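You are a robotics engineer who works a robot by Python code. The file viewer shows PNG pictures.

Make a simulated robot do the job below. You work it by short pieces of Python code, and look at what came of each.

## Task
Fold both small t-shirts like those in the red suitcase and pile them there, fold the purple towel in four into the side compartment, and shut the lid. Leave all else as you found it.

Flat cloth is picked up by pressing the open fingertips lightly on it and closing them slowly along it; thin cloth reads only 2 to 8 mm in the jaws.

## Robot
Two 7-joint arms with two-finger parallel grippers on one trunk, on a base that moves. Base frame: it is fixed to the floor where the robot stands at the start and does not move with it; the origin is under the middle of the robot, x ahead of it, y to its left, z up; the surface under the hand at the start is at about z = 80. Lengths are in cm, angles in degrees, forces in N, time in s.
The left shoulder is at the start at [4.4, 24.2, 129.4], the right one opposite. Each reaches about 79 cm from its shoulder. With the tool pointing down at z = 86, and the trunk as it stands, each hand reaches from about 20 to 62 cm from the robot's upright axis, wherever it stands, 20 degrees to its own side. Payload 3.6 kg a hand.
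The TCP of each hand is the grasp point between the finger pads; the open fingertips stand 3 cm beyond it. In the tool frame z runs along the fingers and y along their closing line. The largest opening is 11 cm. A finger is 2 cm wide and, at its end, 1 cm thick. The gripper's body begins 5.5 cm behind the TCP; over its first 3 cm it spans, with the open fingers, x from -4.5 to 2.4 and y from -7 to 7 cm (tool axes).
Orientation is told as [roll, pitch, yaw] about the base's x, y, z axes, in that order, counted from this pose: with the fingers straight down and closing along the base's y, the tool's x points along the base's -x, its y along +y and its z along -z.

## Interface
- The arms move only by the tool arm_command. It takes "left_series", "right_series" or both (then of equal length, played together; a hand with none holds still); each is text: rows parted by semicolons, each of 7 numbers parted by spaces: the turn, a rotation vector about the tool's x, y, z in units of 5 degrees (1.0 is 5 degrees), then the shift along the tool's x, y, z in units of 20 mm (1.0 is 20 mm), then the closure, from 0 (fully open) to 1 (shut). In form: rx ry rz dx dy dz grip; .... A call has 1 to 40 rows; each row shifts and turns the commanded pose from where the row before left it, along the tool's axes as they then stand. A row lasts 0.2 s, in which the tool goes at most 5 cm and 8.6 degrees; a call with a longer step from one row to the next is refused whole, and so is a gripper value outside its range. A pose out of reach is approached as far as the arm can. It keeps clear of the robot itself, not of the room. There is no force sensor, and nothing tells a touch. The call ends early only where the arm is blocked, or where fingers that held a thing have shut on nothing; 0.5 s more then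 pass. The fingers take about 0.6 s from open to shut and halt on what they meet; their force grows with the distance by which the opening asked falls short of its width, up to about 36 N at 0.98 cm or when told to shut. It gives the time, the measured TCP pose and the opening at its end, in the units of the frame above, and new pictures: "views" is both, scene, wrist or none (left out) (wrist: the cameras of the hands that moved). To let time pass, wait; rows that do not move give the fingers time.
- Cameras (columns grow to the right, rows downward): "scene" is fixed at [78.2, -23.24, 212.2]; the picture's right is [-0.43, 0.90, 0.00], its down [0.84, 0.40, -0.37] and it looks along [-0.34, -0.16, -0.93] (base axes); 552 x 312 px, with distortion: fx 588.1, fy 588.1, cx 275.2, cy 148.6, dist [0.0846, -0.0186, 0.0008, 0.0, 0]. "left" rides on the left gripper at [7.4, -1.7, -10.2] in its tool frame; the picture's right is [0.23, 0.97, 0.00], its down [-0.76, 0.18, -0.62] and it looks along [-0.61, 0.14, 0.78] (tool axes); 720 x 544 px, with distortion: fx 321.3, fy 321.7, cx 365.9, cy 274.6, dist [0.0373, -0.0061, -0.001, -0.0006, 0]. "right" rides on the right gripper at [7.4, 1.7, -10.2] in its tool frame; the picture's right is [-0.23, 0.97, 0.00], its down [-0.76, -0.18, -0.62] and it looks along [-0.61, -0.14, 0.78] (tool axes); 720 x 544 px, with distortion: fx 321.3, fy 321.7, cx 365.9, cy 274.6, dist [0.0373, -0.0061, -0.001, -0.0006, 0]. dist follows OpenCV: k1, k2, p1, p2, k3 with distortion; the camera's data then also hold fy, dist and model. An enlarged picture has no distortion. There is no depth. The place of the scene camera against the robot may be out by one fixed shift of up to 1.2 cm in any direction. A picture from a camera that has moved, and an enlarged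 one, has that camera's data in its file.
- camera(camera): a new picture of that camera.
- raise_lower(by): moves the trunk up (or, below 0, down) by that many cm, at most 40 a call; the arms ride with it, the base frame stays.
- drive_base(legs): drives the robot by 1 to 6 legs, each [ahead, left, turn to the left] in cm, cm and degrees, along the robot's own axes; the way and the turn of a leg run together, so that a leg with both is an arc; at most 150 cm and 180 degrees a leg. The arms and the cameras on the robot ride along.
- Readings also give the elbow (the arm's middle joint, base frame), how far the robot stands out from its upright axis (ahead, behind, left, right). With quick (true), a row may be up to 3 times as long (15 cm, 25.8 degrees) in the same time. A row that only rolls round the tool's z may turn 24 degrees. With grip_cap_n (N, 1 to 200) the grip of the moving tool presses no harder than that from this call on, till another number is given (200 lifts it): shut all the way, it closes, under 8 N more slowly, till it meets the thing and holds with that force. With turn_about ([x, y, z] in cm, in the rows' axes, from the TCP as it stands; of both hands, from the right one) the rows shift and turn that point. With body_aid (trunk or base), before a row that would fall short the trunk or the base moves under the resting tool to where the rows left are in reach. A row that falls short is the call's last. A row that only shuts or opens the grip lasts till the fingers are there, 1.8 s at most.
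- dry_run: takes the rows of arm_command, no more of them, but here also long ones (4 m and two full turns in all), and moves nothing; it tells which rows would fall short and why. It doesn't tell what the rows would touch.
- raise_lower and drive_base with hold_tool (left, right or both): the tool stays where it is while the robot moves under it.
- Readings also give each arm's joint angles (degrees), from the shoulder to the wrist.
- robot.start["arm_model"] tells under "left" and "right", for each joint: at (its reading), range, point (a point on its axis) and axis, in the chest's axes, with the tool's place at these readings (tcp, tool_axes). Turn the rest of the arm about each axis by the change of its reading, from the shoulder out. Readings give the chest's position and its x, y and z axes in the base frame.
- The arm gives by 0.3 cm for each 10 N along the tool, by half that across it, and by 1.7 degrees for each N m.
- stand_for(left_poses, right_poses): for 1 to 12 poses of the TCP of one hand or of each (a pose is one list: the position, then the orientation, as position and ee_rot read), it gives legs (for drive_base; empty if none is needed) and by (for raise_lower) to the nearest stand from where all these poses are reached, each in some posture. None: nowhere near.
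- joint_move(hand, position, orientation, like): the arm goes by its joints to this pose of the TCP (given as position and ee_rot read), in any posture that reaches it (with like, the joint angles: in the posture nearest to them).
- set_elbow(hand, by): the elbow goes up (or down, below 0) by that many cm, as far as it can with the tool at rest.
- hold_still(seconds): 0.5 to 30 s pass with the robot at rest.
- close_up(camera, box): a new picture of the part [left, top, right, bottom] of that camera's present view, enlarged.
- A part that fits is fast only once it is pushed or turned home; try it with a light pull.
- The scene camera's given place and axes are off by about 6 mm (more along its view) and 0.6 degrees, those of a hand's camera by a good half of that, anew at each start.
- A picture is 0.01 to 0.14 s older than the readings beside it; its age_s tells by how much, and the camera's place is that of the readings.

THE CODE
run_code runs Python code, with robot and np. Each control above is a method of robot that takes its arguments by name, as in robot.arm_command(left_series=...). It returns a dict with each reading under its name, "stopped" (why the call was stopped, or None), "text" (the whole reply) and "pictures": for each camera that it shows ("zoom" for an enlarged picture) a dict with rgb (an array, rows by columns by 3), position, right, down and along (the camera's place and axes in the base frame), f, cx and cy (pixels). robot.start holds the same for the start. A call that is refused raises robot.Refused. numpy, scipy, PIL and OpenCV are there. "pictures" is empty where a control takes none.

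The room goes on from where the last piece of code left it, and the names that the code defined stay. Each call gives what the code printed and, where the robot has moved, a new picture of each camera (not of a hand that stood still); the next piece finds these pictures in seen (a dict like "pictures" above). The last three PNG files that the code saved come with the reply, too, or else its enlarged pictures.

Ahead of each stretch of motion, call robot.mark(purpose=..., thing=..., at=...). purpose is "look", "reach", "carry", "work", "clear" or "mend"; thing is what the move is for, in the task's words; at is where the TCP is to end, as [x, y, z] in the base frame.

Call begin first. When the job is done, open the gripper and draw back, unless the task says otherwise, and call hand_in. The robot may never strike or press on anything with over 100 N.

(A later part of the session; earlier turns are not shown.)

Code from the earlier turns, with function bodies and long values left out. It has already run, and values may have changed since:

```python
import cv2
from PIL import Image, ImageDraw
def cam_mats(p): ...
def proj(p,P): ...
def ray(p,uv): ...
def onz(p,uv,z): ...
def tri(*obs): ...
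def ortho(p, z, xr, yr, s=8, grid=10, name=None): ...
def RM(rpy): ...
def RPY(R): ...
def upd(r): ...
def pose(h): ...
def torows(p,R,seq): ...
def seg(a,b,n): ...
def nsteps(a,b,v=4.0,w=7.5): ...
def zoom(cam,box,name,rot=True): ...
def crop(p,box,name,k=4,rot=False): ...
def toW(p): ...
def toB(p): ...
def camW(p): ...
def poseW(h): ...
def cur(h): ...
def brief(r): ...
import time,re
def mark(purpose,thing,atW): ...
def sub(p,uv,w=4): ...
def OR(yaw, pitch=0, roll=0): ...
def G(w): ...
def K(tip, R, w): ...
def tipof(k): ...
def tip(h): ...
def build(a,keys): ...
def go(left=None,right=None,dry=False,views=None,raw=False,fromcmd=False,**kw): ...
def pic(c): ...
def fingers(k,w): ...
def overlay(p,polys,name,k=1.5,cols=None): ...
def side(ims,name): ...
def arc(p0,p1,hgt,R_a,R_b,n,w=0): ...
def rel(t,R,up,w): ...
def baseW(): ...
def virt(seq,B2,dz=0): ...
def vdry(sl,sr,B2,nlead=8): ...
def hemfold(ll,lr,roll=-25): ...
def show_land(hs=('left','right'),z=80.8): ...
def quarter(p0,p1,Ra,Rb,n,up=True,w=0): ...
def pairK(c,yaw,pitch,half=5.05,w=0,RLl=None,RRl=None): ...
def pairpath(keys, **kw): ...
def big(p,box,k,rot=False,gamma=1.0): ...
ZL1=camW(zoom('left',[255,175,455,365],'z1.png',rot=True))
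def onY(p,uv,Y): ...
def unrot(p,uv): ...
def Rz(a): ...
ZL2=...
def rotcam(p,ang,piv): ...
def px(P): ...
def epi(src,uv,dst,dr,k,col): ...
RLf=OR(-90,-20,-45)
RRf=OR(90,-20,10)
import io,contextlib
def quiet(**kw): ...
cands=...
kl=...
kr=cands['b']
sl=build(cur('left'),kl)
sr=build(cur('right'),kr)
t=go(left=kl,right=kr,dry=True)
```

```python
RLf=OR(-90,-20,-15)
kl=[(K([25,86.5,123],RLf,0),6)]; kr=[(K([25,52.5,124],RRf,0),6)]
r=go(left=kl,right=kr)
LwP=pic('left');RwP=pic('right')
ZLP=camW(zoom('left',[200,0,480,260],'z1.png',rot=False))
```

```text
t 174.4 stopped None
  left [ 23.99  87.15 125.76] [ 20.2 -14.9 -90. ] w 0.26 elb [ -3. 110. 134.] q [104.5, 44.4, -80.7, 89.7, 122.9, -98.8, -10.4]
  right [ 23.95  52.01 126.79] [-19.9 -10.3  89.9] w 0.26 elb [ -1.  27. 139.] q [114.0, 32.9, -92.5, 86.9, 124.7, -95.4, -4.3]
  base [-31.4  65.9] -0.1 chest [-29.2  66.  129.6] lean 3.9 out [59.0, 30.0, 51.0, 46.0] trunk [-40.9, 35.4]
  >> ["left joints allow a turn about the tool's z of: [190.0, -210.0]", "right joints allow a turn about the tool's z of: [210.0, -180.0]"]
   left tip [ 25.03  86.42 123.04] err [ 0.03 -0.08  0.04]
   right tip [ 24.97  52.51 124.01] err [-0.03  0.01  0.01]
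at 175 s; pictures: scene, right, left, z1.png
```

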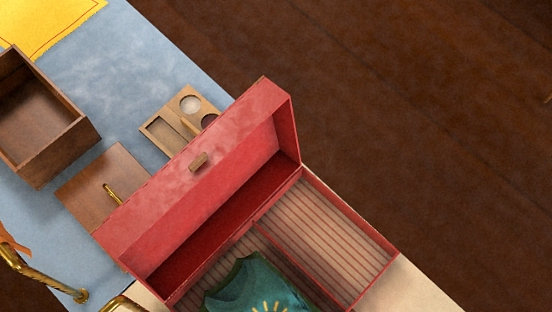

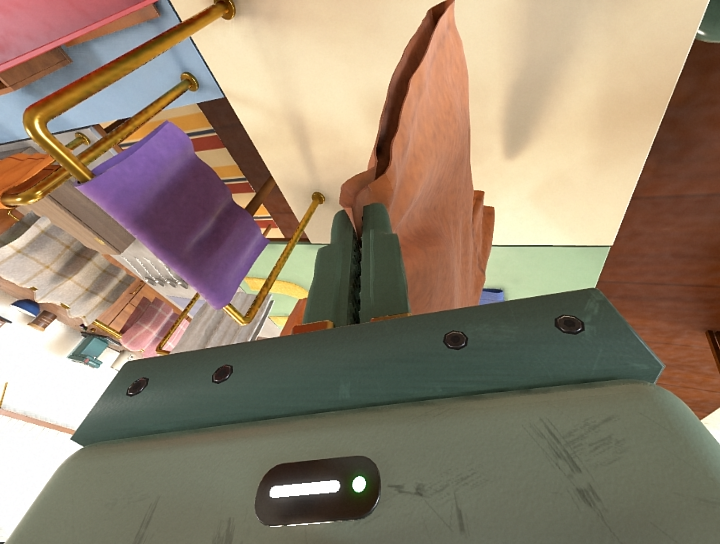

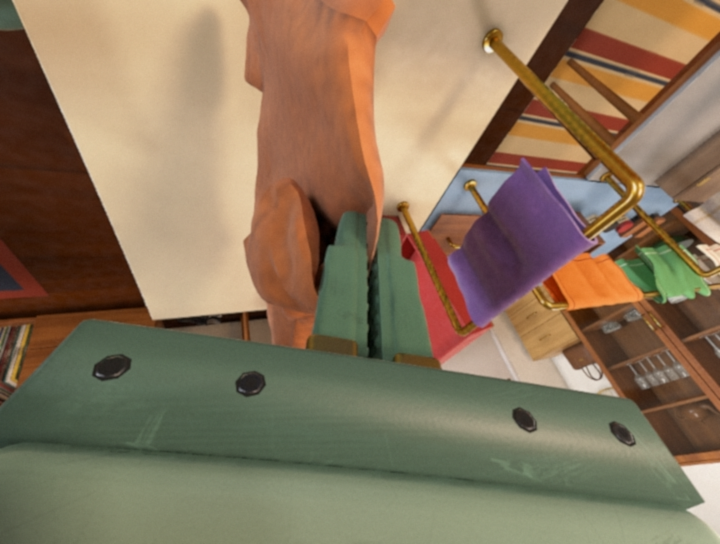

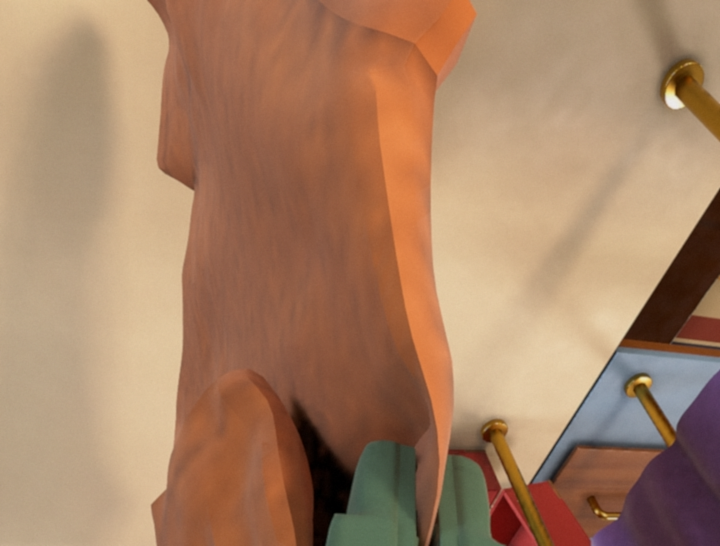

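```python
def enh(p,box,k,rot=True,g=0.7):
    im=Image.fromarray(p['rgb']); im=im.rotate(180) if rot else im
    a=np.array(im.crop(box)).astype(np.float32); a=cv2.resize(a,None,fx=k,fy=k,interpolation=cv2.INTER_CUBIC)
    a=255*(np.clip(a,0,255)/255)**g; b=cv2.GaussianBlur(a,(0,0),k*8); a=np.clip(a+1.2*(a-b),0,255)
    return Image.fromarray(a.astype(np.uint8))
side([enh(ZL1,(250,20,450,340),3),enh(ZL2,(370,0,520,320),3),enh(ZLP,(250,0,500,200),2,False)],'c1.png')
```

```text
at 175 s; pictures: c1.png
```

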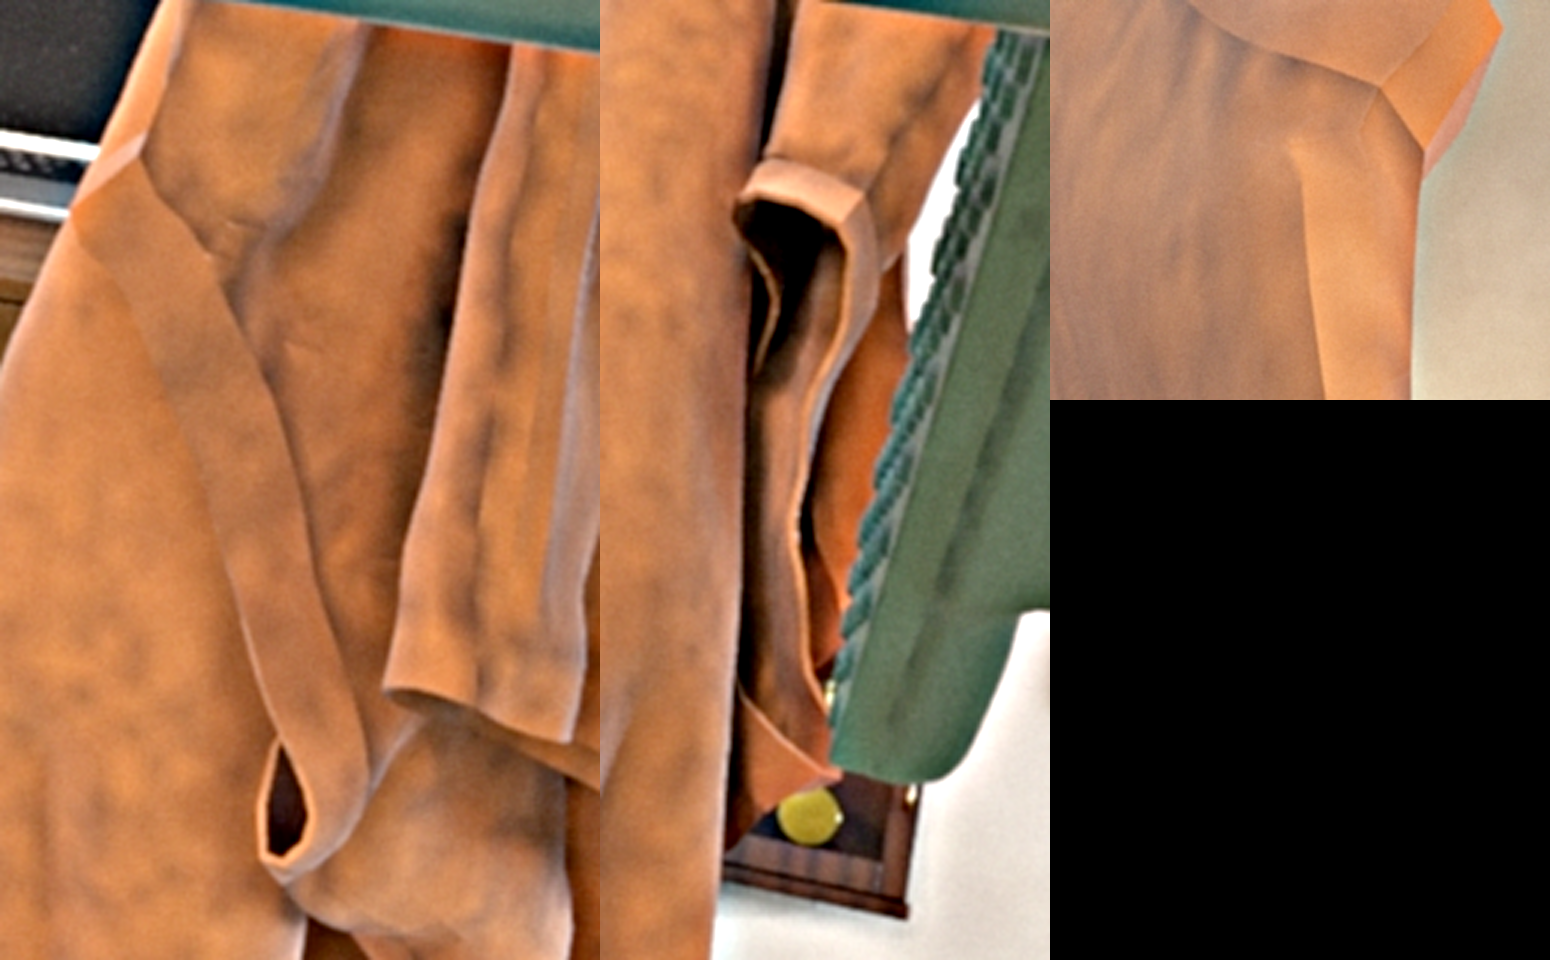

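```python
print('S2',tri((ZLP,(160,168)),(RwP,(493,207))),tri((ZLP,(160,168)),(RwP,(481,191))))
mark('work','orange small t-shirt',[38,86,85])
r=upd(robot.raise_lower(by=-24,hold_tool='both')); brief(r); print(tip('left'),tip('right'))
LwQ=pic('left');RwQ=pic('right')
```

```text
S2 (array([21.67, 77.29, 93.4 ]), [0.49, 0.49]) (array([22.71, 76.04, 90.93]), [0.33, 0.33])
t 178.8 stopped None
  left [ 23.92  87.22 125.83] [ 19.9 -15.1 -90. ] w 0.26 elb [  1. 105. 124.] q [149.2, 34.1, -83.1, 67.9, 161.3, -133.3, 5.5]
  right [ 23.9   52.01 126.82] [-19.9 -10.4  90.1] w 0.26 elb [  1.  33. 127.] q [154.3, 22.6, -90.8, 62.4, 162.5, -129.4, 5.1]
  base [-31.4  66. ] -0.1 chest [-21.2  66.  105.5] lean 16.9 out [59.0, 30.0, 46.0, 40.0] trunk [-16.9, 59.4]
[ 24.94  86.48 123.11] [ 24.92  52.52 124.05]
at 179 s; pictures: scene
```

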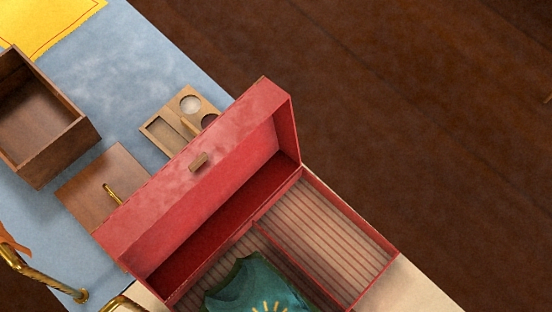

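```python
YL,YR=87.0,52.5
def lay(x0,z0,p0,x1,p1):
    kl=[(K([12,YL,z0+6],OR(-90,-20,-15),0),4),(K([x0,YL,z0-0.7],OR(-90,p0,-15),0),6),(K([x0,YL,z0-0.7],OR(-90,p0,-15),0),2),(K([x1-4,YL,84.5],OR(-90,p1,-12),0),14),(K([x1,YL,81.8],OR(-90,p1,-12),0),3)]
    kr=[(K([12,YR,z0+7],OR(90,-20,10),0),4),(K([x0+.5,YR,z0],OR(90,p0,8),0),6),(K([x0+.5,YR,z0],OR(90,p0,8),0),2),(K([x1-3,YR,84.8],OR(90,p1,0),0),14),(K([x1+1,YR,81.8],OR(90,p1,0),0),3)]
    return kl,kr
for a in[(-1,111,-20,36,0),(-1,111,-10,36,0),(1,112,-10,36,0),(-1,111,0,36,5)]:
    kl,kr=lay(*a); print(a,quiet(left=kl,right=kr))
```

```text
(-1, 111, -20, 36, 0) left hand would fall short: row 5, 7, 8, 9, 10, 28, 29 (row 5: joint 1, 5 at its end (1 is at the shoulder); short by 1.3 cm and 1.0 degrees; another posture of the arm reaches the last pose; with body_aid the robot looks for a place from which the rows are in reach)
right hand would fall short: row 5, 7, 9, 28, 29 (row 5: joint 5 at its end (1 is at the shoulder); short by 2.4 cm and 1.0 degrees; another posture of the arm reaches the last pose; with body_aid the robot looks for a place from which the rows are in reach)
(-1, 111, -10, 36, 0) left hand would fall short: row 5, 6, 7, 8, 9, 10, 26, 27, 28, 29 (row 5: joint 1, 5 at its end (1 is at the shoulder); short by 2.4 cm and 2.0 degrees; another posture of the arm reaches the last pose; with body_aid the robot looks for a place from which the rows are in reach)
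right hand would fall short: row 5, 6, 7, 8, 9, 10, 25, 26, 27, 28, 29 (row 5: joint 5 at its end (1 is at the shoulder); short by 2.3 cm and 2.0 degrees; another posture of the arm reaches the last pose; with body_aid the robot looks for a place from which the rows are in reach)
(1, 112, -10, 36, 0) left hand would fall short: row 4, 5, 6, 7, 8, 9, 10, 25, 26, 27, 28, 29 (row 4: joint 5 at its end (1 is at the shoulder); short by 3.6 cm and 1.0 degrees; another posture of the arm reaches the last pose; with body_aid the robot looks for a place from which the rows are in reach)
right hand would fall short: row 3, 4, 5, 6, 7, 8, 9, 10, 24, 25, 26, 27, 28, 29 (row 3: joint 5 at its end (1 is at the shoulder); short by 1.3 cm and 1.0 degrees; another posture of the arm reaches the last pose; with body_aid the robot looks for a place from which the rows are in reach)
(-1, 111, 0, 36, 5) left hand would fall short: row 5, 6, 7, 8, 9, 10, 24, 25, 26, 27, 28, 29 (row 5: joint 1, 5 at its end (1 is at the shoulder); short by 2.3 cm and 4.0 degrees; another posture of the arm reaches the last pose; with body_aid the robot looks for a place from which the rows are in reach)
right hand would fall short: row 5, 6, 7, 8, 9, 10, 23, 24, 25, 26, 27, 28, 29 (row 5: joint 5 at its end (1 is at the shoulder); short by 2.3 cm and 4.0 degrees; another posture of the arm reaches the last pose; with body_aid the robot looks for a place from which the rows are in reach)
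at 180 s; pictures: scene
```

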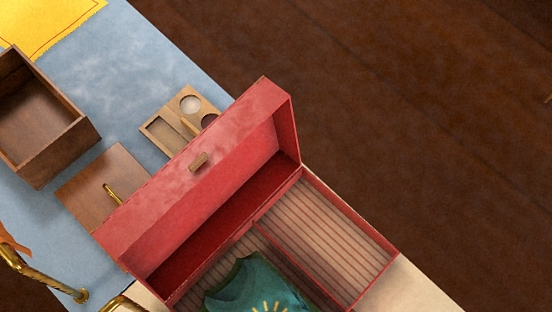

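```python
def lay(x0,z0,p0,rl,rr,x1,p1):
    kl=[(K([13,YL,z0+6],OR(-90,-25,rl*0.8),0),5),(K([x0,YL,z0-0.7],OR(-90,p0,rl),0),6),(K([x0,YL,z0-0.7],OR(-90,p0,rl),0),2),(K([x1-4,YL,84.5],OR(-90,p1,-15),0),14),(K([x1,YL,81.8],OR(-90,p1,-15),0),3)]
    kr=[(K([13,YR,z0+7],OR(90,-25,rr*0.8),0),5),(K([x0+.5,YR,z0],OR(90,p0,rr),0),6),(K([x0+.5,YR,z0],OR(90,p0,rr),0),2),(K([x1-3,YR,84.8],OR(90,p1,4),0),14),(K([x1+1,YR,81.8],OR(90,p1,2),0),3)]
    return kl,kr
def short(t): return re.sub(r'; (another|no clear|the last).*?\)','',t).replace('(1 is at the shoulder)','')
for a in[(-1,111,-20,-45,40,36,0),(-1,111,-30,-45,35,36,0),(-1,111,-30,-35,25,36,0),(-1,111,-40,-30,20,36,0),(-1,111,-25,-55,50,36,0)]:
    kl,kr=lay(*a); print(a,short(quiet(left=kl,right=kr)))
```

```text
(-1, 111, -20, -45, 40, 36, 0) left hand would fall short: row 11 (row 11: joint 5 at its end ; short by 2.5 cm and 2.0 degrees
(-1, 111, -30, -45, 35, 36, 0) left hand would fall short: row 11 (row 11: joint 4 at its end ; short by 1.9 cm and 1.0 degrees
right hand would fall short: row 11 (row 11: joint 4 at its end ; short by 1.3 cm and 1.0 degrees
(-1, 111, -30, -35, 25, 36, 0) left hand would fall short: row 11 (row 11: joint 4, 5 at its end ; short by 1.0 cm and 1.0 degrees
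(-1, 111, -40, -30, 20, 36, 0) left hand would fall short: row 10, 11 (row 10: joint 4 at its end ; short by 0.9 cm and 1.0 degrees
right hand would fall short: row 11 (row 11: joint 4 at its end ; short by 1.4 cm and 1.0 degrees
(-1, 111, -25, -55, 50, 36, 0) left hand would fall short: row 11 (row 11: joint 4, 5 at its end ; short by 1.5 cm and 1.0 degrees
right hand would fall short: row 11 (row 11: joint 4 at its end ; short by 2.7 cm and 2.0 degrees
at 180 s; pictures: scene
```

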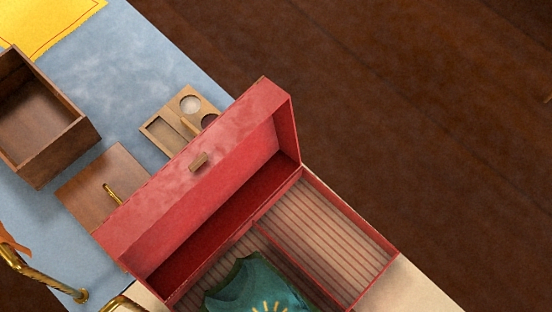

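```python
for a in[(1.5,113.5,-27,-38,28,36.5,0),(2.5,113.5,-27,-38,28,37,0),(3,114,-30,-38,28,37,-4)]:
    kl,kr=lay(*a); t=quiet(left=kl,right=kr); print(a,short(t))
    if 'every row' in t:
        r=go(left=kl,right=kr)
        Lw=pic('left');Rw=pic('right')
        side([ortho(Lw,80.7,(-5,55),(50,102),11,grid=5),ortho(Rw,80.7,(-5,55),(40,92),11,grid=5)],'o1.png')
        break
```

```text
(1.5, 113.5, -27, -38, 28, 36.5, 0) every row is in reach
t 186.9 stopped None
  left [36.71 87.76 84.69] [  0.4 -14.9 -90. ] w 0.26 elb [  9. 103. 104.] q [104.9, 28.9, -89.9, 54.9, 132.3, -97.9, -35.2]
  right [37.47 52.19 84.64] [ 0.  -1.8 89.9] w 0.26 elb [ 12.  38. 103.] q [103.8, 12.1, -85.2, 45.6, 121.6, -109.3, -21.3]
  base [-31.4  65.9] -0.1 chest [-21.2  66.  105.5] lean 16.9 out [75.0, 30.0, 43.0, 35.0] trunk [-16.9, 59.4]
  >> ["left joints allow a turn about the tool's z of: [140.0, -220.0]", "right joints allow a turn about the tool's z of: [210.0, -150.0]"]
   left tip [36.73 86.99 81.79] err [ 0.23 -0.01 -0.01]
   right tip [37.47 52.28 81.64] err [-0.03 -0.22 -0.16]
at 187 s; pictures: scene, right, left, o1.png
```

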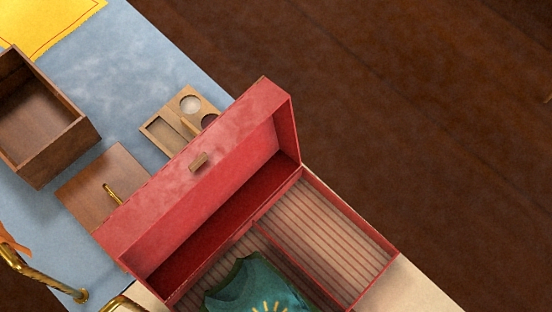

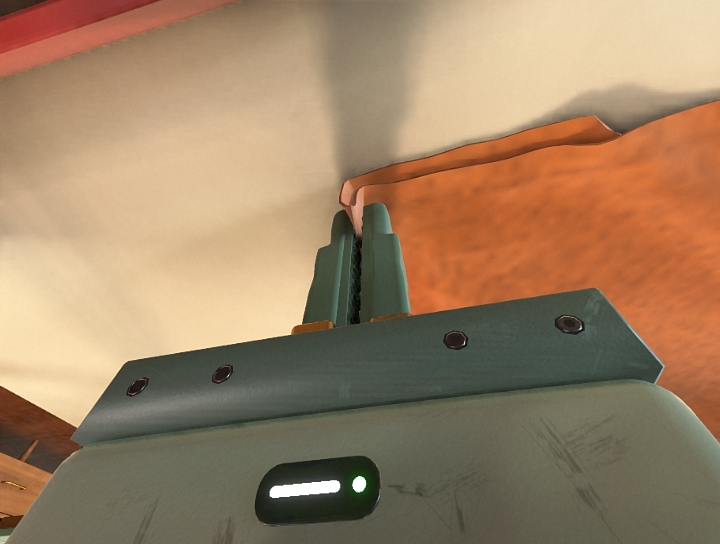

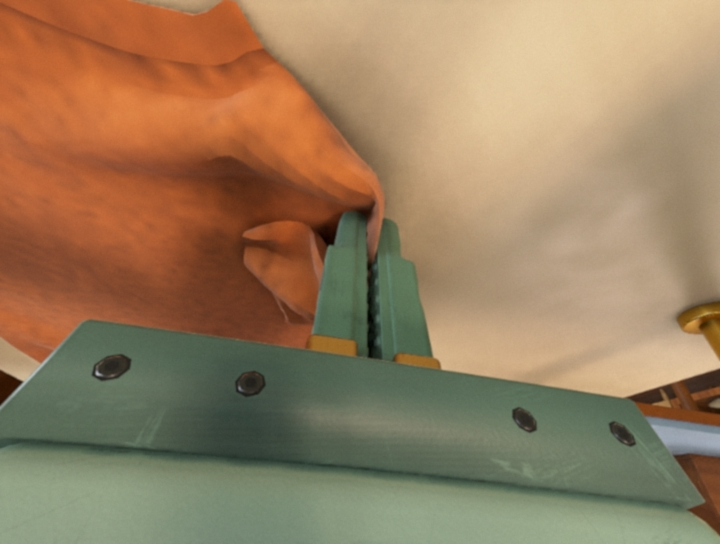

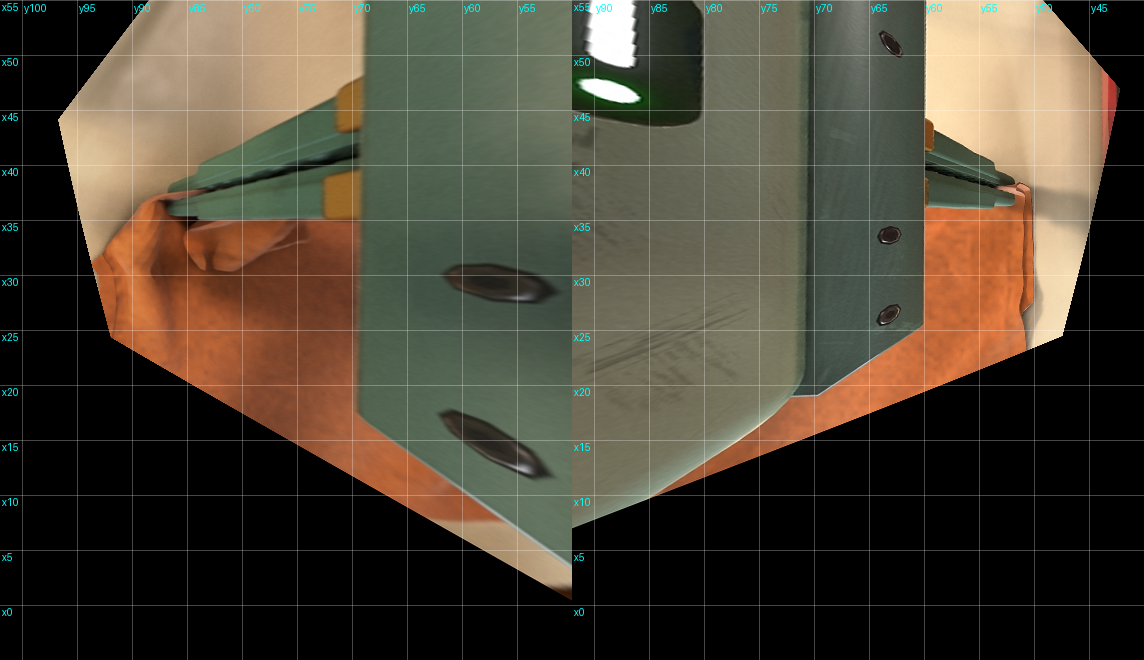

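```python
Rq=OR(-90,0,-35)
kl=[(K([37,87.3,81.3],Rq,0),3),(K([37,87.3,81.3],Rq,2.2),1),(K([37.5,91,85],Rq,2.6),3),(K([33,88,93],OR(-90,-5,-15),4),3),(K([24,84,100],OR(-90,0,0),4.5),4)]
t=go(left=kl,dry=True)
if 'every row' in t:
    mark('reach','orange small t-shirt',[30,82,85])
    r=go(left=kl)
    Lw=pic('left');Rw=pic('right')
    ortho(Lw,80.7,(-8,55),(45,102),14,grid=5,name='o1.png')
```

```text
14 rows: every row is in reach
t 190.9 stopped None
  left [ 24.1   84.09 103.04] [ -0.3  -0.1 -89.9] w 4.56 elb [  6. 106. 116.] q [130.6, 34.7, -93.4, 88.4, 153.8, -125.4, 9.1]
  right [37.47 52.19 84.64] [ 0.  -1.8 89.9] w 0.26 elb [ 12.  38. 104.] q [103.7, 12.0, -85.2, 45.5, 121.5, -109.2, -21.4]
  base [-31.4  66. ] -0.1 chest [-21.2  66.  105.6] lean 16.8 out [75.0, 30.0, 46.0, 35.0] trunk [-16.9, 59.4]
  >> ["left joints allow a turn about the tool's z of: [210.0, -190.0]"]
   left tip [ 24.09  84.09 100.04] err [0.09 0.09 0.04]
at 191 s; pictures: scene, left, o1.png
```

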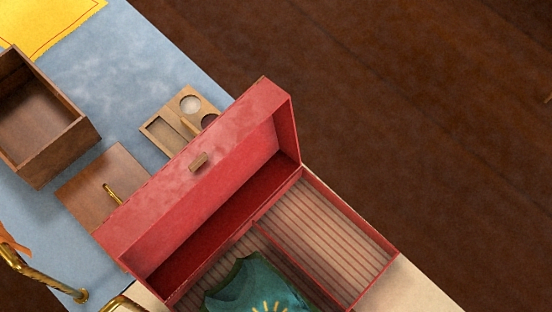

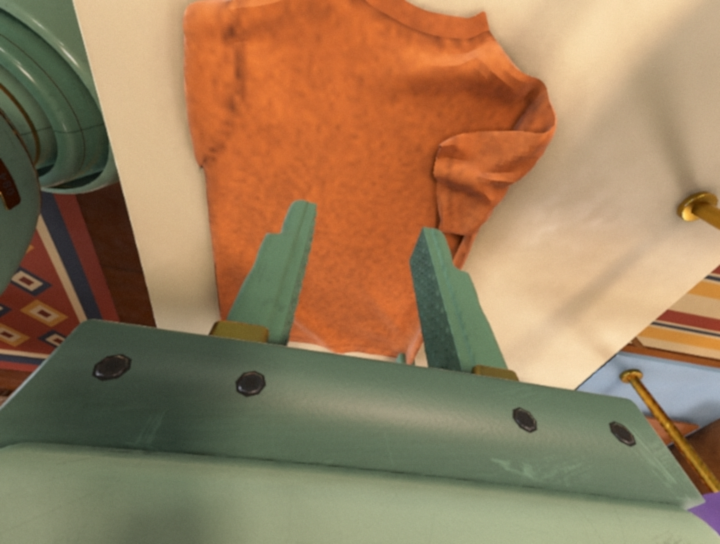

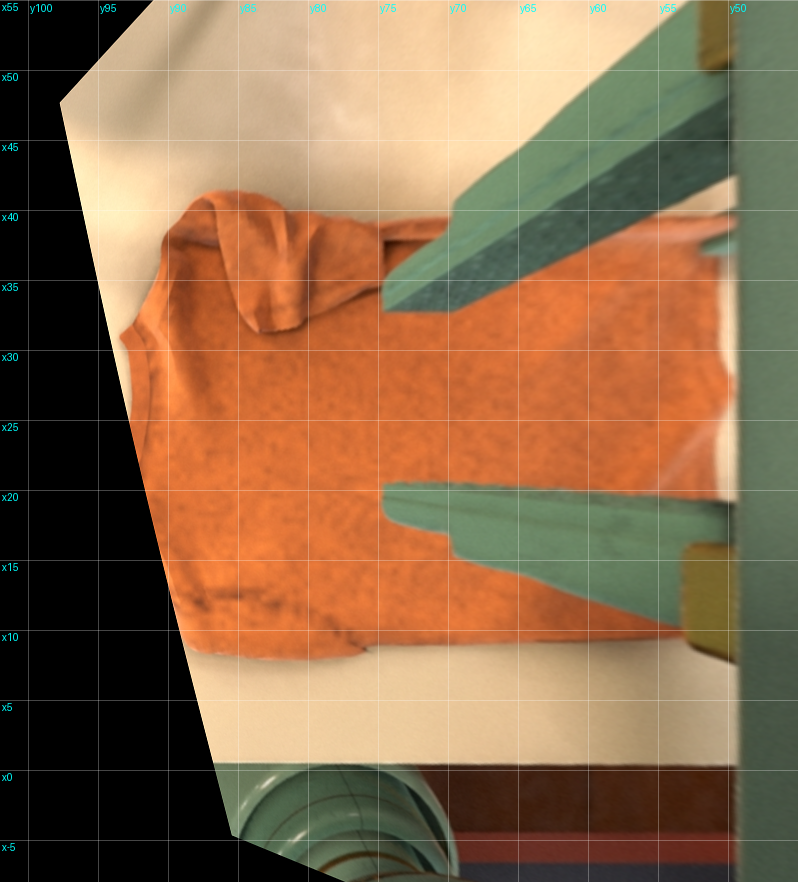

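```python
LwS=Lw; ZLS=camW(robot.close_up(camera='left',box=[400,50,580,280])['pictures']['zoom'])
kl=[(K([32.3,82.2,86],OR(-90),4.2),5)]
r=go(left=kl); show_land(('left',),z=81.5); LwS2=pic('left')
ZLS2=camW(robot.close_up(camera='left',box=[290,110,530,340])['pictures']['zoom'])
side([Image.fromarray(ZLS['rgb']),Image.fromarray(ZLS2['rgb'])],'z1.png')
```

```text
t 192.3 stopped None
  left [32.28 82.15 89.02] [ -0.1   0.  -90.1] w 4.26 elb [ 10. 101. 107.] q [109.7, 25.0, -89.1, 70.7, 129.3, -113.6, -6.9]
  right [37.47 52.19 84.67] [ 0.  -1.8 89.9] w 0.26 elb [ 12.  38. 104.] q [103.7, 12.0, -85.2, 45.5, 121.5, -109.3, -21.4]
  base [-31.4  65.9] -0.1 chest [-21.2  66.  105.6] lean 16.8 out [75.0, 30.0, 41.0, 35.0] trunk [-16.9, 59.4]
  >> ["left joints allow a turn about the tool's z of: [190.0, -210.0]"]
   left tip [32.28 82.15 86.02] err [-0.02 -0.05  0.02]
at 192 s; pictures: scene, left, c1.png, z1.png
```

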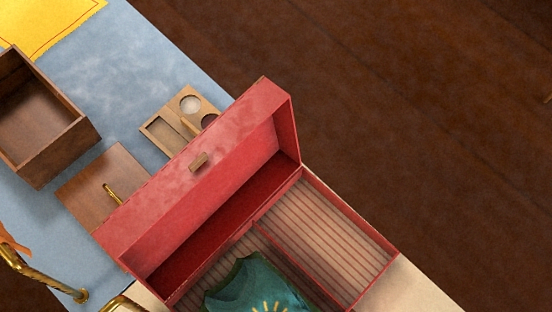

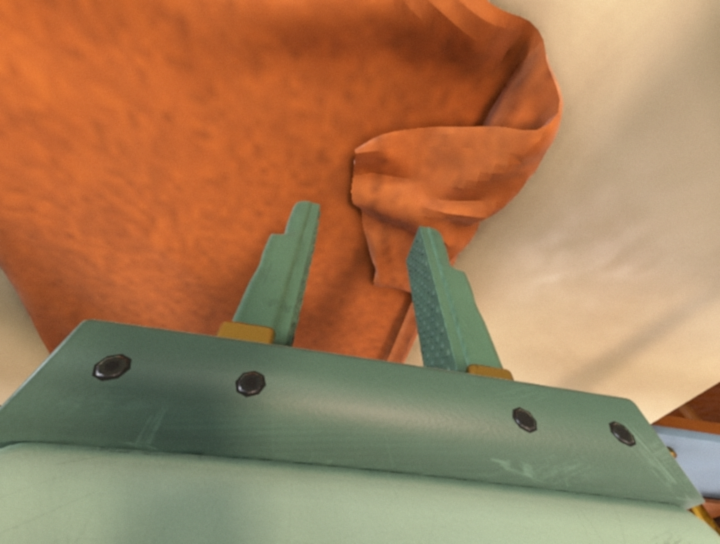

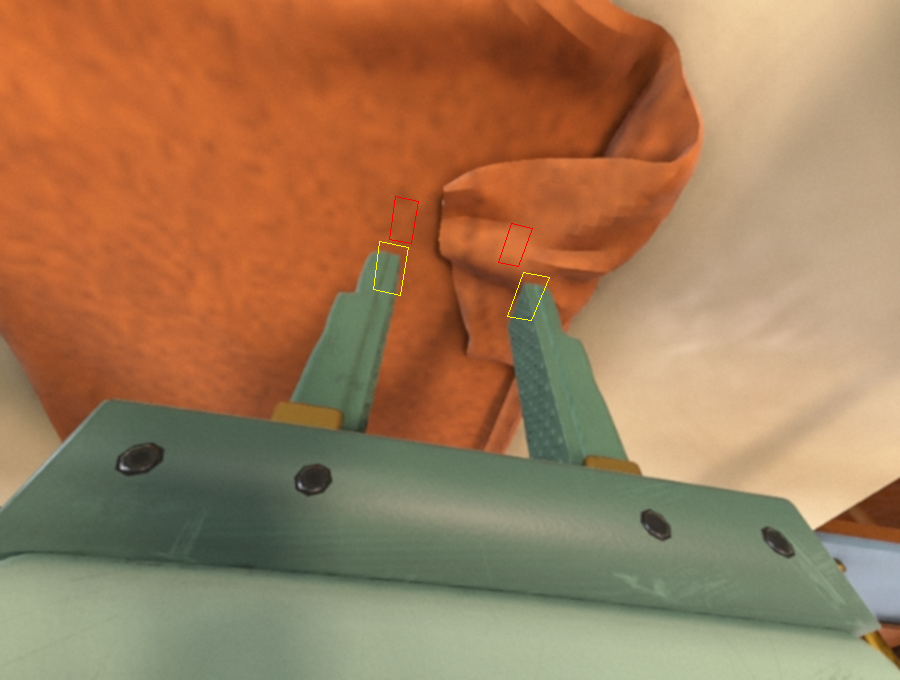

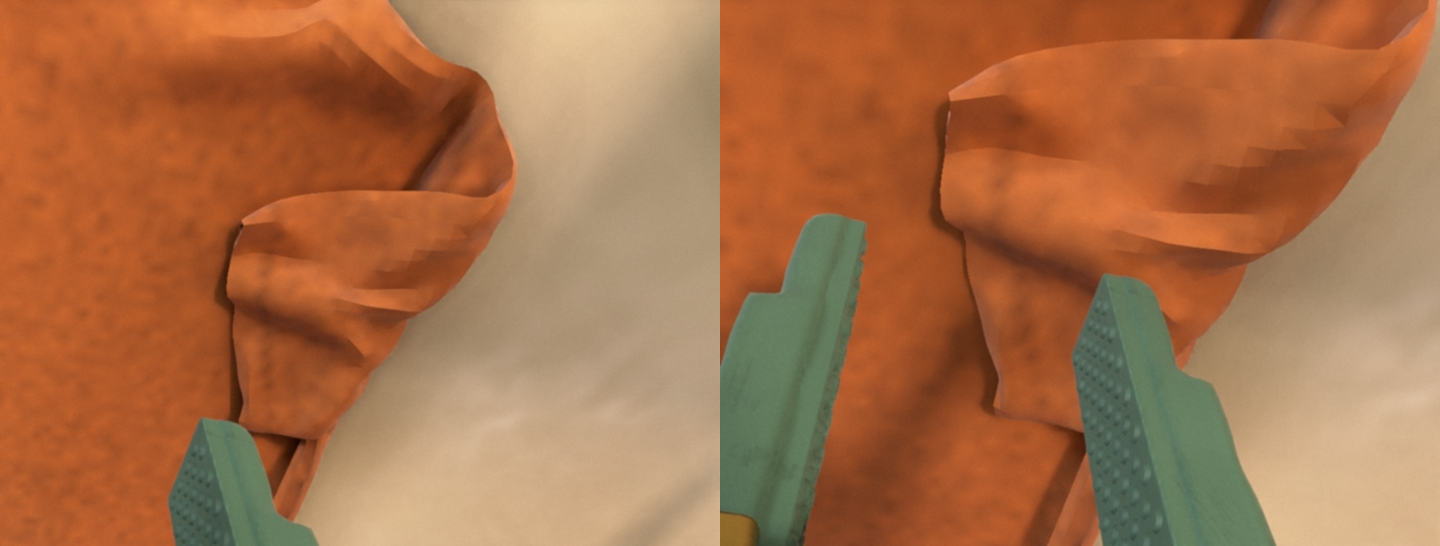

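```python
print('tip',tri((ZLS,(243,223)),(ZLS2,(950-720,98))))
print('lump',tri((ZLS,(228,295)),(ZLS2,(944-720,215))))
print('low',tri((ZLS,(243,420)),(ZLS2,(995-720,410))))
print('x',tri((ZLS,(305,440)),(ZLS2,(1085-720,432))))
print('top fold',tri((ZLS,(497,195)),(ZLS2,(1385-720,47))))
```

```text
tip (array([31.19, 83.82, 81.53]), [0.06, 0.06])
lump (array([31.67, 80.92, 81.4 ]), [0.08, 0.08])
low (array([34.22, 75.74, 82.19]), [0.01, 0.01])
x (array([37.05, 75.68, 82.53]), [0.19, 0.19])
top fold (array([34.91, 88.38, 91.04]), [0.02, 0.02])
at 192 s; pictures: none, as the robot has not moved
```

```python
kl=[(K([32.6,82.6,82.3],OR(-90),3.8),2),(K([32.6,82.6,81.0],OR(-90),3.8),2),(K([32.3,82.6,81.0],OR(-90),0),7),(K([32.3,82.6,81.01],OR(-90),0),1),(K([31.3,82.6,85],OR(-90),0),3)]
r=go(left=kl)
ZL=camW(zoom('left',[230,60,560,340],'z1.png',rot=False))
```

```text
t 206.5 stopped None
  left [31.32 82.6  88.05] [  0.5  -0.1 -90.1] w 0.14 elb [ 10. 102. 106.] q [108.4, 27.5, -88.7, 75.4, 127.2, -112.1, -5.6]
  right [37.45 52.18 84.67] [ 0.  -1.8 89.9] w 0.26 elb [ 12.  38. 104.] q [103.7, 12.0, -85.2, 45.5, 121.5, -109.2, -21.4]
  base [-31.4  65.9] -0.1 chest [-21.2  66.  105.6] lean 16.8 out [75.0, 30.0, 43.0, 35.0] trunk [-16.9, 59.4]
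  >> ["left joints allow a turn about the tool's z of: [190.0, -210.0]"]
   left tip [31.34 82.6  85.05] err [ 0.04 -0.    0.05]
at 207 s; pictures: scene, left, z1.png
```

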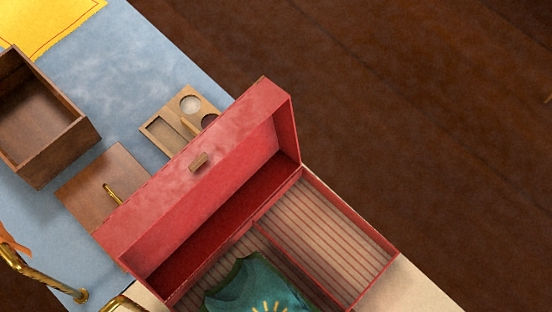

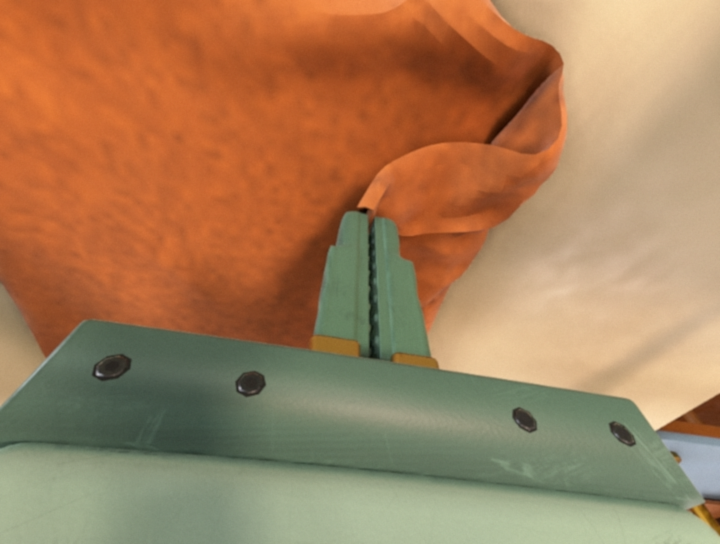

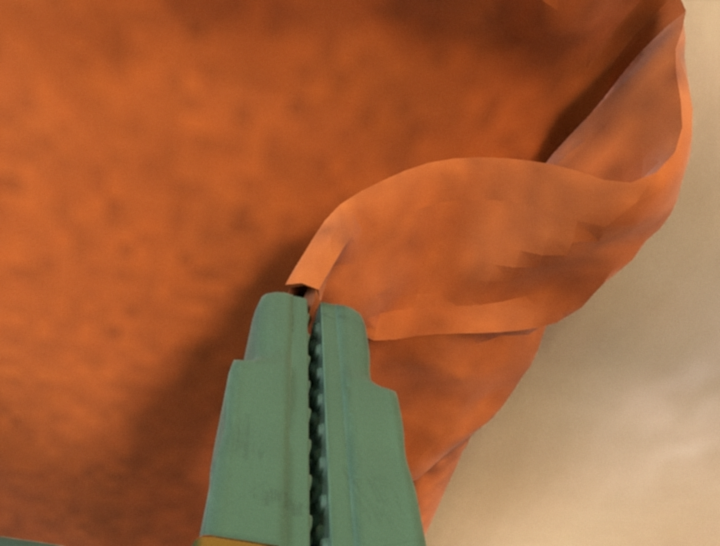

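```python
fl=build(cur('left'),[(K([30,82.6,88],OR(-90,-4),0),3),(K([26,82.8,88.5],OR(-90,-10),0),3),(K([22,83,86],OR(-90,-16),0),3),(K([19.6,83,82.0],OR(-90,-22),0),4)])
fr=arc(tip('right'),[29.2,52.3,82.0],2.8,cur('right')[1],OR(90,-30),13)
t=go(left=fl,right=fr,raw=True,dry=True)
if 'every row' in t:
    mark('work','orange small t-shirt',fl[-1][0])
    r=go(left=fl,right=fr,raw=True)
    Lw=pic('left');Rw=pic('right')
    side([ortho(Lw,81.0,(0,45),(65,100),14,grid=5),ortho(Rw,81.0,(0,45),(42,77),14,grid=5)],'o1.png')
```

```text
13 rows: every row is in reach
t 210.0 stopped None
  left [18.48 83.04 84.84] [ 21.6   0.  -89.9] w 0.14 elb [  4. 111. 104.] q [105.9, 46.8, -94.2, 127.8, 96.1, -100.7, 24.1]
  right [27.71 52.36 84.61] [-30.    0.1  89.8] w 0.26 elb [  7.  26. 103.] q [103.4, 36.4, -93.1, 110.1, 84.7, -94.4, 16.4]
  base [-31.4  65.9] -0.1 chest [-21.2  66.  105.6] lean 16.8 out [62.0, 30.0, 51.0, 47.0] trunk [-16.9, 59.4]
  >> ["left joints allow a turn about the tool's z of: [200.0, -150.0]", "right joints allow a turn about the tool's z of: [150.0, -190.0]"]
   left tip [19.59 83.04 82.05] err [-0.01  0.04  0.05]
   right tip [29.21 52.35 82.01] err [0.01 0.05 0.01]
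at 210 s; pictures: scene, right, left, o1.png
```

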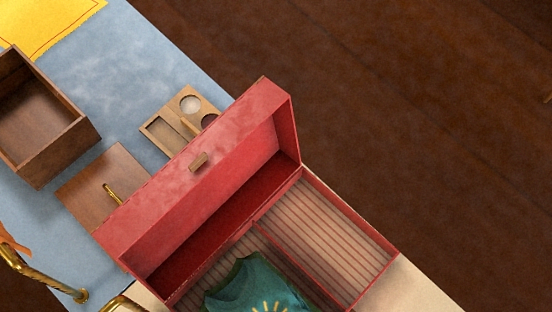

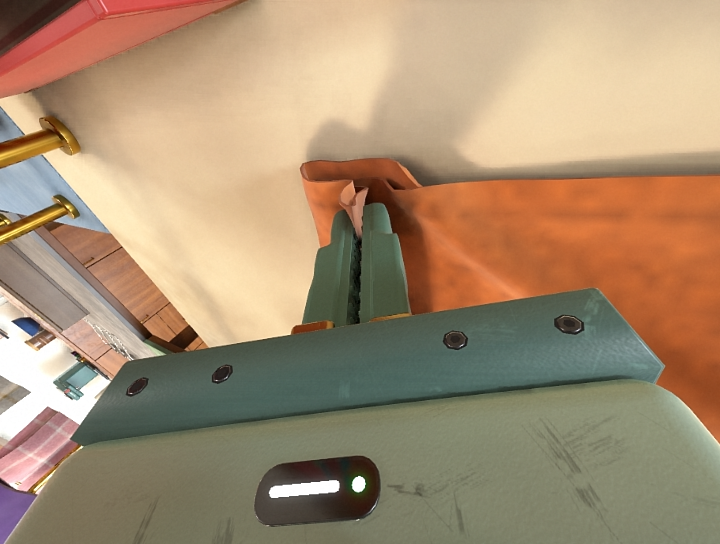

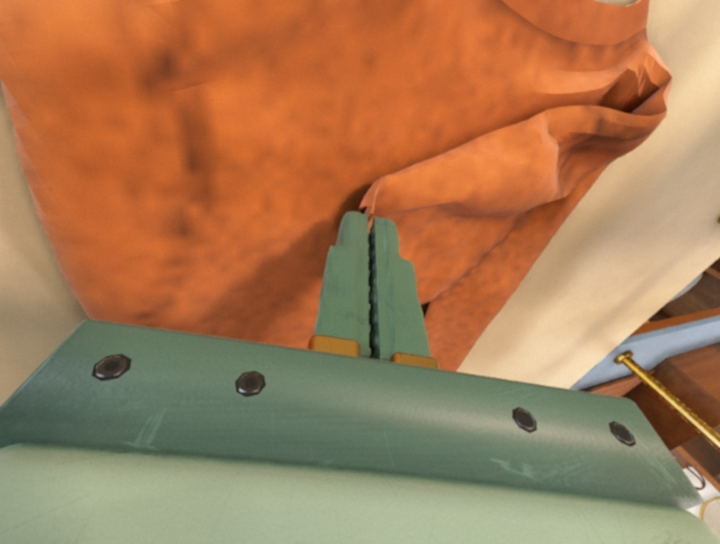

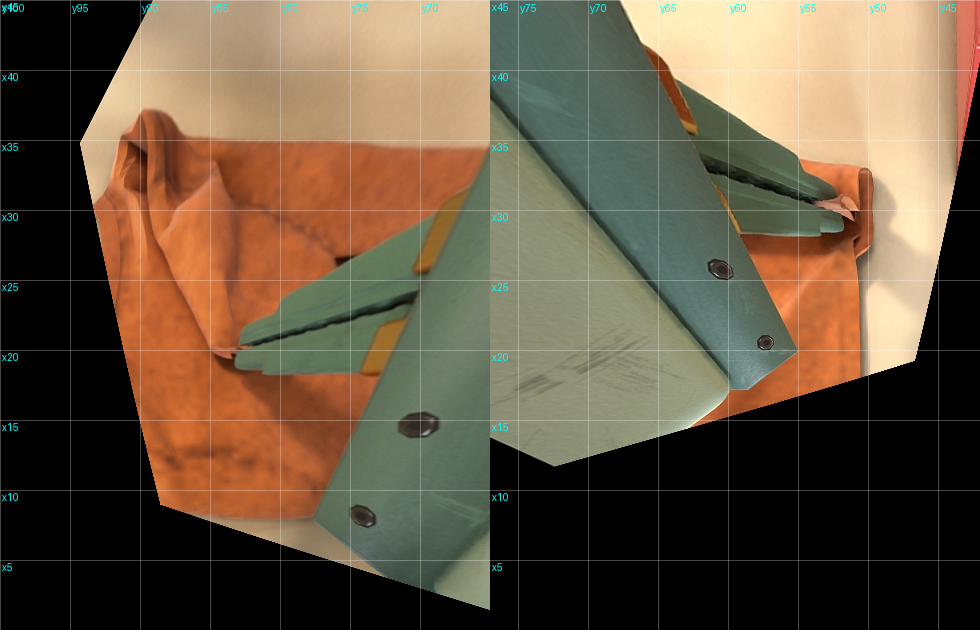

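```python
r=go(left=[(K([18.3,85.0,83.5],OR(-90,-22),0),2),(K([18.0,85.0,82.0],OR(-90,-22),0),2)])
Lw=pic('left'); ZL=camW(zoom('left',[400,0,720,260],'z1.png',rot=False))
ortho(Lw,81.0,(0,45),(65,100),14,grid=5,name='o1.png')
```

```text
t 211.2 stopped None
  left [16.93 84.97 84.74] [ 22.1   0.  -89.9] w 0.14 elb [  2. 113. 104.] q [105.4, 51.7, -94.2, 132.3, 94.8, -100.4, 23.7]
  right [27.72 52.36 84.61] [-29.9   0.1  89.8] w 0.26 elb [  7.  26. 103.] q [103.4, 36.4, -93.0, 110.1, 84.8, -94.4, 16.3]
  base [-31.4  65.9] -0.1 chest [-21.2  66.  105.6] lean 16.8 out [62.0, 30.0, 53.0, 47.0] trunk [-16.9, 59.4]
  >> ["left joints allow a turn about the tool's z of: [190.0, -150.0]"]
   left tip [18.06 84.97 81.96] err [ 0.06 -0.03 -0.04]
at 211 s; pictures: scene, left, z1.png, o1.png
```

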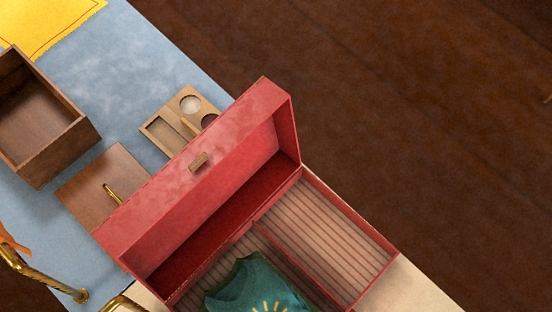

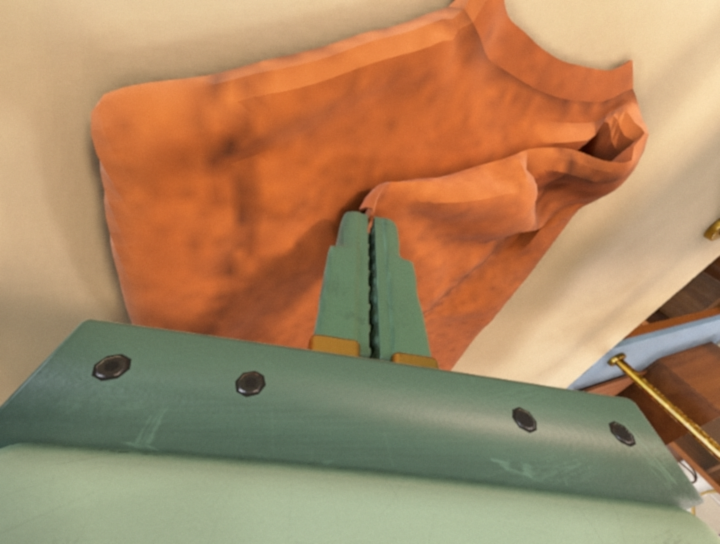

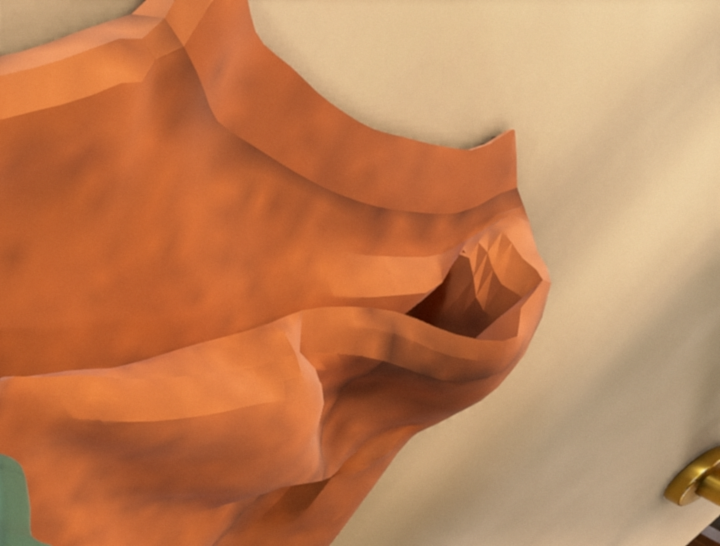

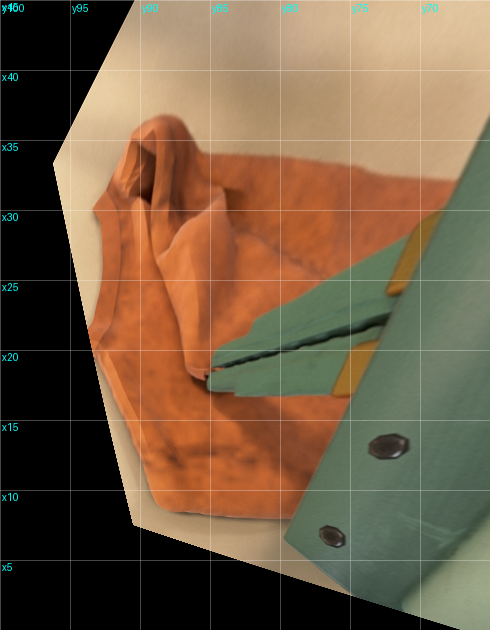

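```python
tl=tip('left')
kl=[(K(tl,OR(-90,-22),1.6),1),(K(tl+[-1.0,0,2.2],OR(-90,-18),2.6),2),(K([24,83.5,87],OR(-90,-8),2.0),3),(K([31.8,82.0,84.5],OR(-90,0,-10),1.5),3),(K([31.8,83.5,81.9],OR(-90,0,-10),1.5),2),(K([31.8,92.5,81.7],OR(-90,0,-10),1.5),6),(K([31,94,86],OR(-90,0,-10),2.5),2),(K([25,88,95],OR(-90,0,0),4.2),4)]
t=go(left=kl,dry=True)
if 'every row' in t:
    r=go(left=kl)
    Lw=pic('left'); ortho(Lw,81.0,(0,45),(50,100),14,grid=5,name='o1.png')
```

```text
23 rows: every row is in reach
t 216.3 stopped None
  left [25.03 88.   98.02] [  0.   0. -90.] w 4.14 elb [  5. 108. 112.] q [122.5, 41.0, -90.7, 91.7, 144.9, -123.0, 4.3]
  right [27.72 52.37 84.6 ] [-29.9   0.1  89.8] w 0.26 elb [  7.  26. 103.] q [103.4, 36.4, -93.1, 110.1, 84.8, -94.4, 16.3]
  base [-31.4  65.9] -0.1 chest [-21.2  66.  105.6] lean 16.8 out [62.0, 30.0, 49.0, 47.0] trunk [-16.9, 59.4]
  >> ["left joints allow a turn about the tool's z of: [210.0, -200.0]"]
   left tip [25.03 88.   95.02] err [ 0.03 -0.    0.02]
at 216 s; pictures: scene, left, o1.png
```

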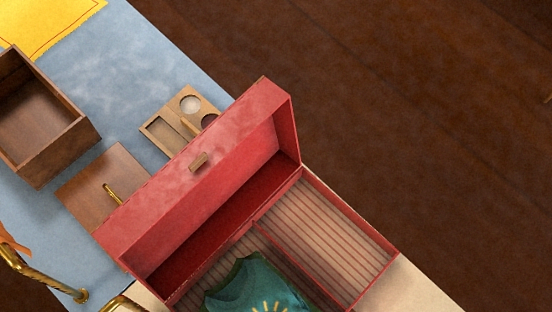

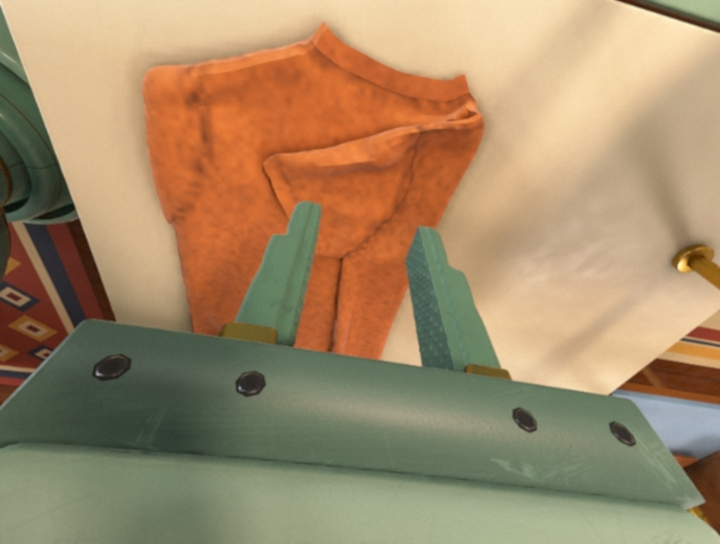

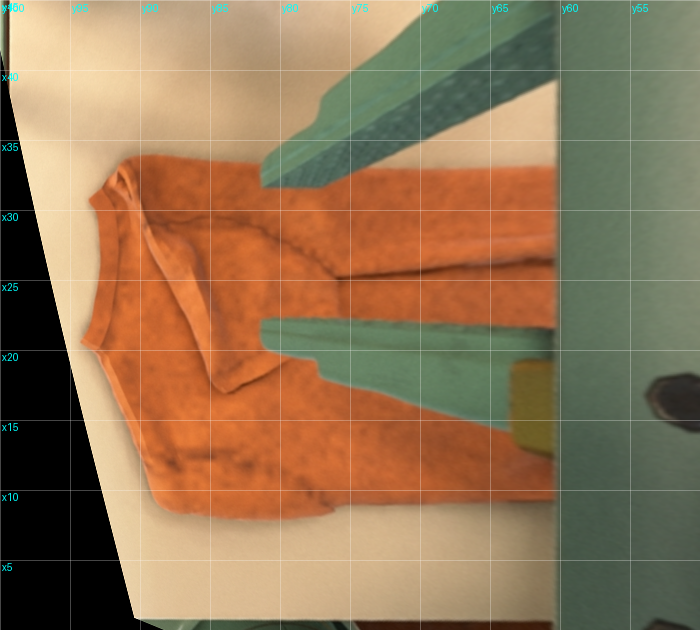

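```python
tr=tip('right')
kr=[(K(tr+[0,0,.1],OR(90,-30),1.6),1),(K(tr+[-2.4,0,1.8],OR(90,-26),3.0),2),(K([18,53,88],OR(90,-10),3.8),3),(K([10.4,53.3,85],OR(90),3.9),4)]
kl=[(K([24,88,95],OR(-90),4.2),1),(K([12,85.5,89],OR(-90),4.2),6),(K([9.3,85,85],OR(-90),4.2),3)]
t=go(left=kl,right=kr,dry=True)
if 'every row' in t:
    mark('reach','orange small t-shirt',kl[-1][0][0])
    r=go(left=kl,right=kr); show_land()
    Lw=pic('left');Rw=pic('right')
    side([ortho(Lw,81.0,(0,45),(65,100),14,grid=5),ortho(Rw,80.7,(0,45),(42,77),14,grid=5)],'o1.png')
```

```text
10 rows: every row is in reach
t 218.8 stopped None
  left [ 9.23 85.04 87.98] [ -0.1   0.  -90. ] w 4.14 elb [  2. 113. 108.] q [114.7, 52.1, -94.3, 133.5, 128.9, -106.8, 25.0]
  right [10.38 53.18 88.01] [-0.3 -0.1 90.1] w 3.79 elb [  6.  24. 109.] q [116.6, 38.8, -96.3, 127.7, 127.7, -102.8, 30.2]
  base [-31.4  66. ] -0.1 chest [-21.2  66.  105.6] lean 16.8 out [48.0, 30.0, 53.0, 48.0] trunk [-16.9, 59.4]
  >> ["left joints allow a turn about the tool's z of: [230.0, -170.0]", "right joints allow a turn about the tool's z of: [180.0, -240.0]"]
   left tip [ 9.23 85.04 84.98] err [-0.07  0.04 -0.02]
   right tip [10.39 53.18 85.01] err [-0.01 -0.12  0.01]
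at 219 s; pictures: scene, right, left, c1.png, c2.png, o1.png
```

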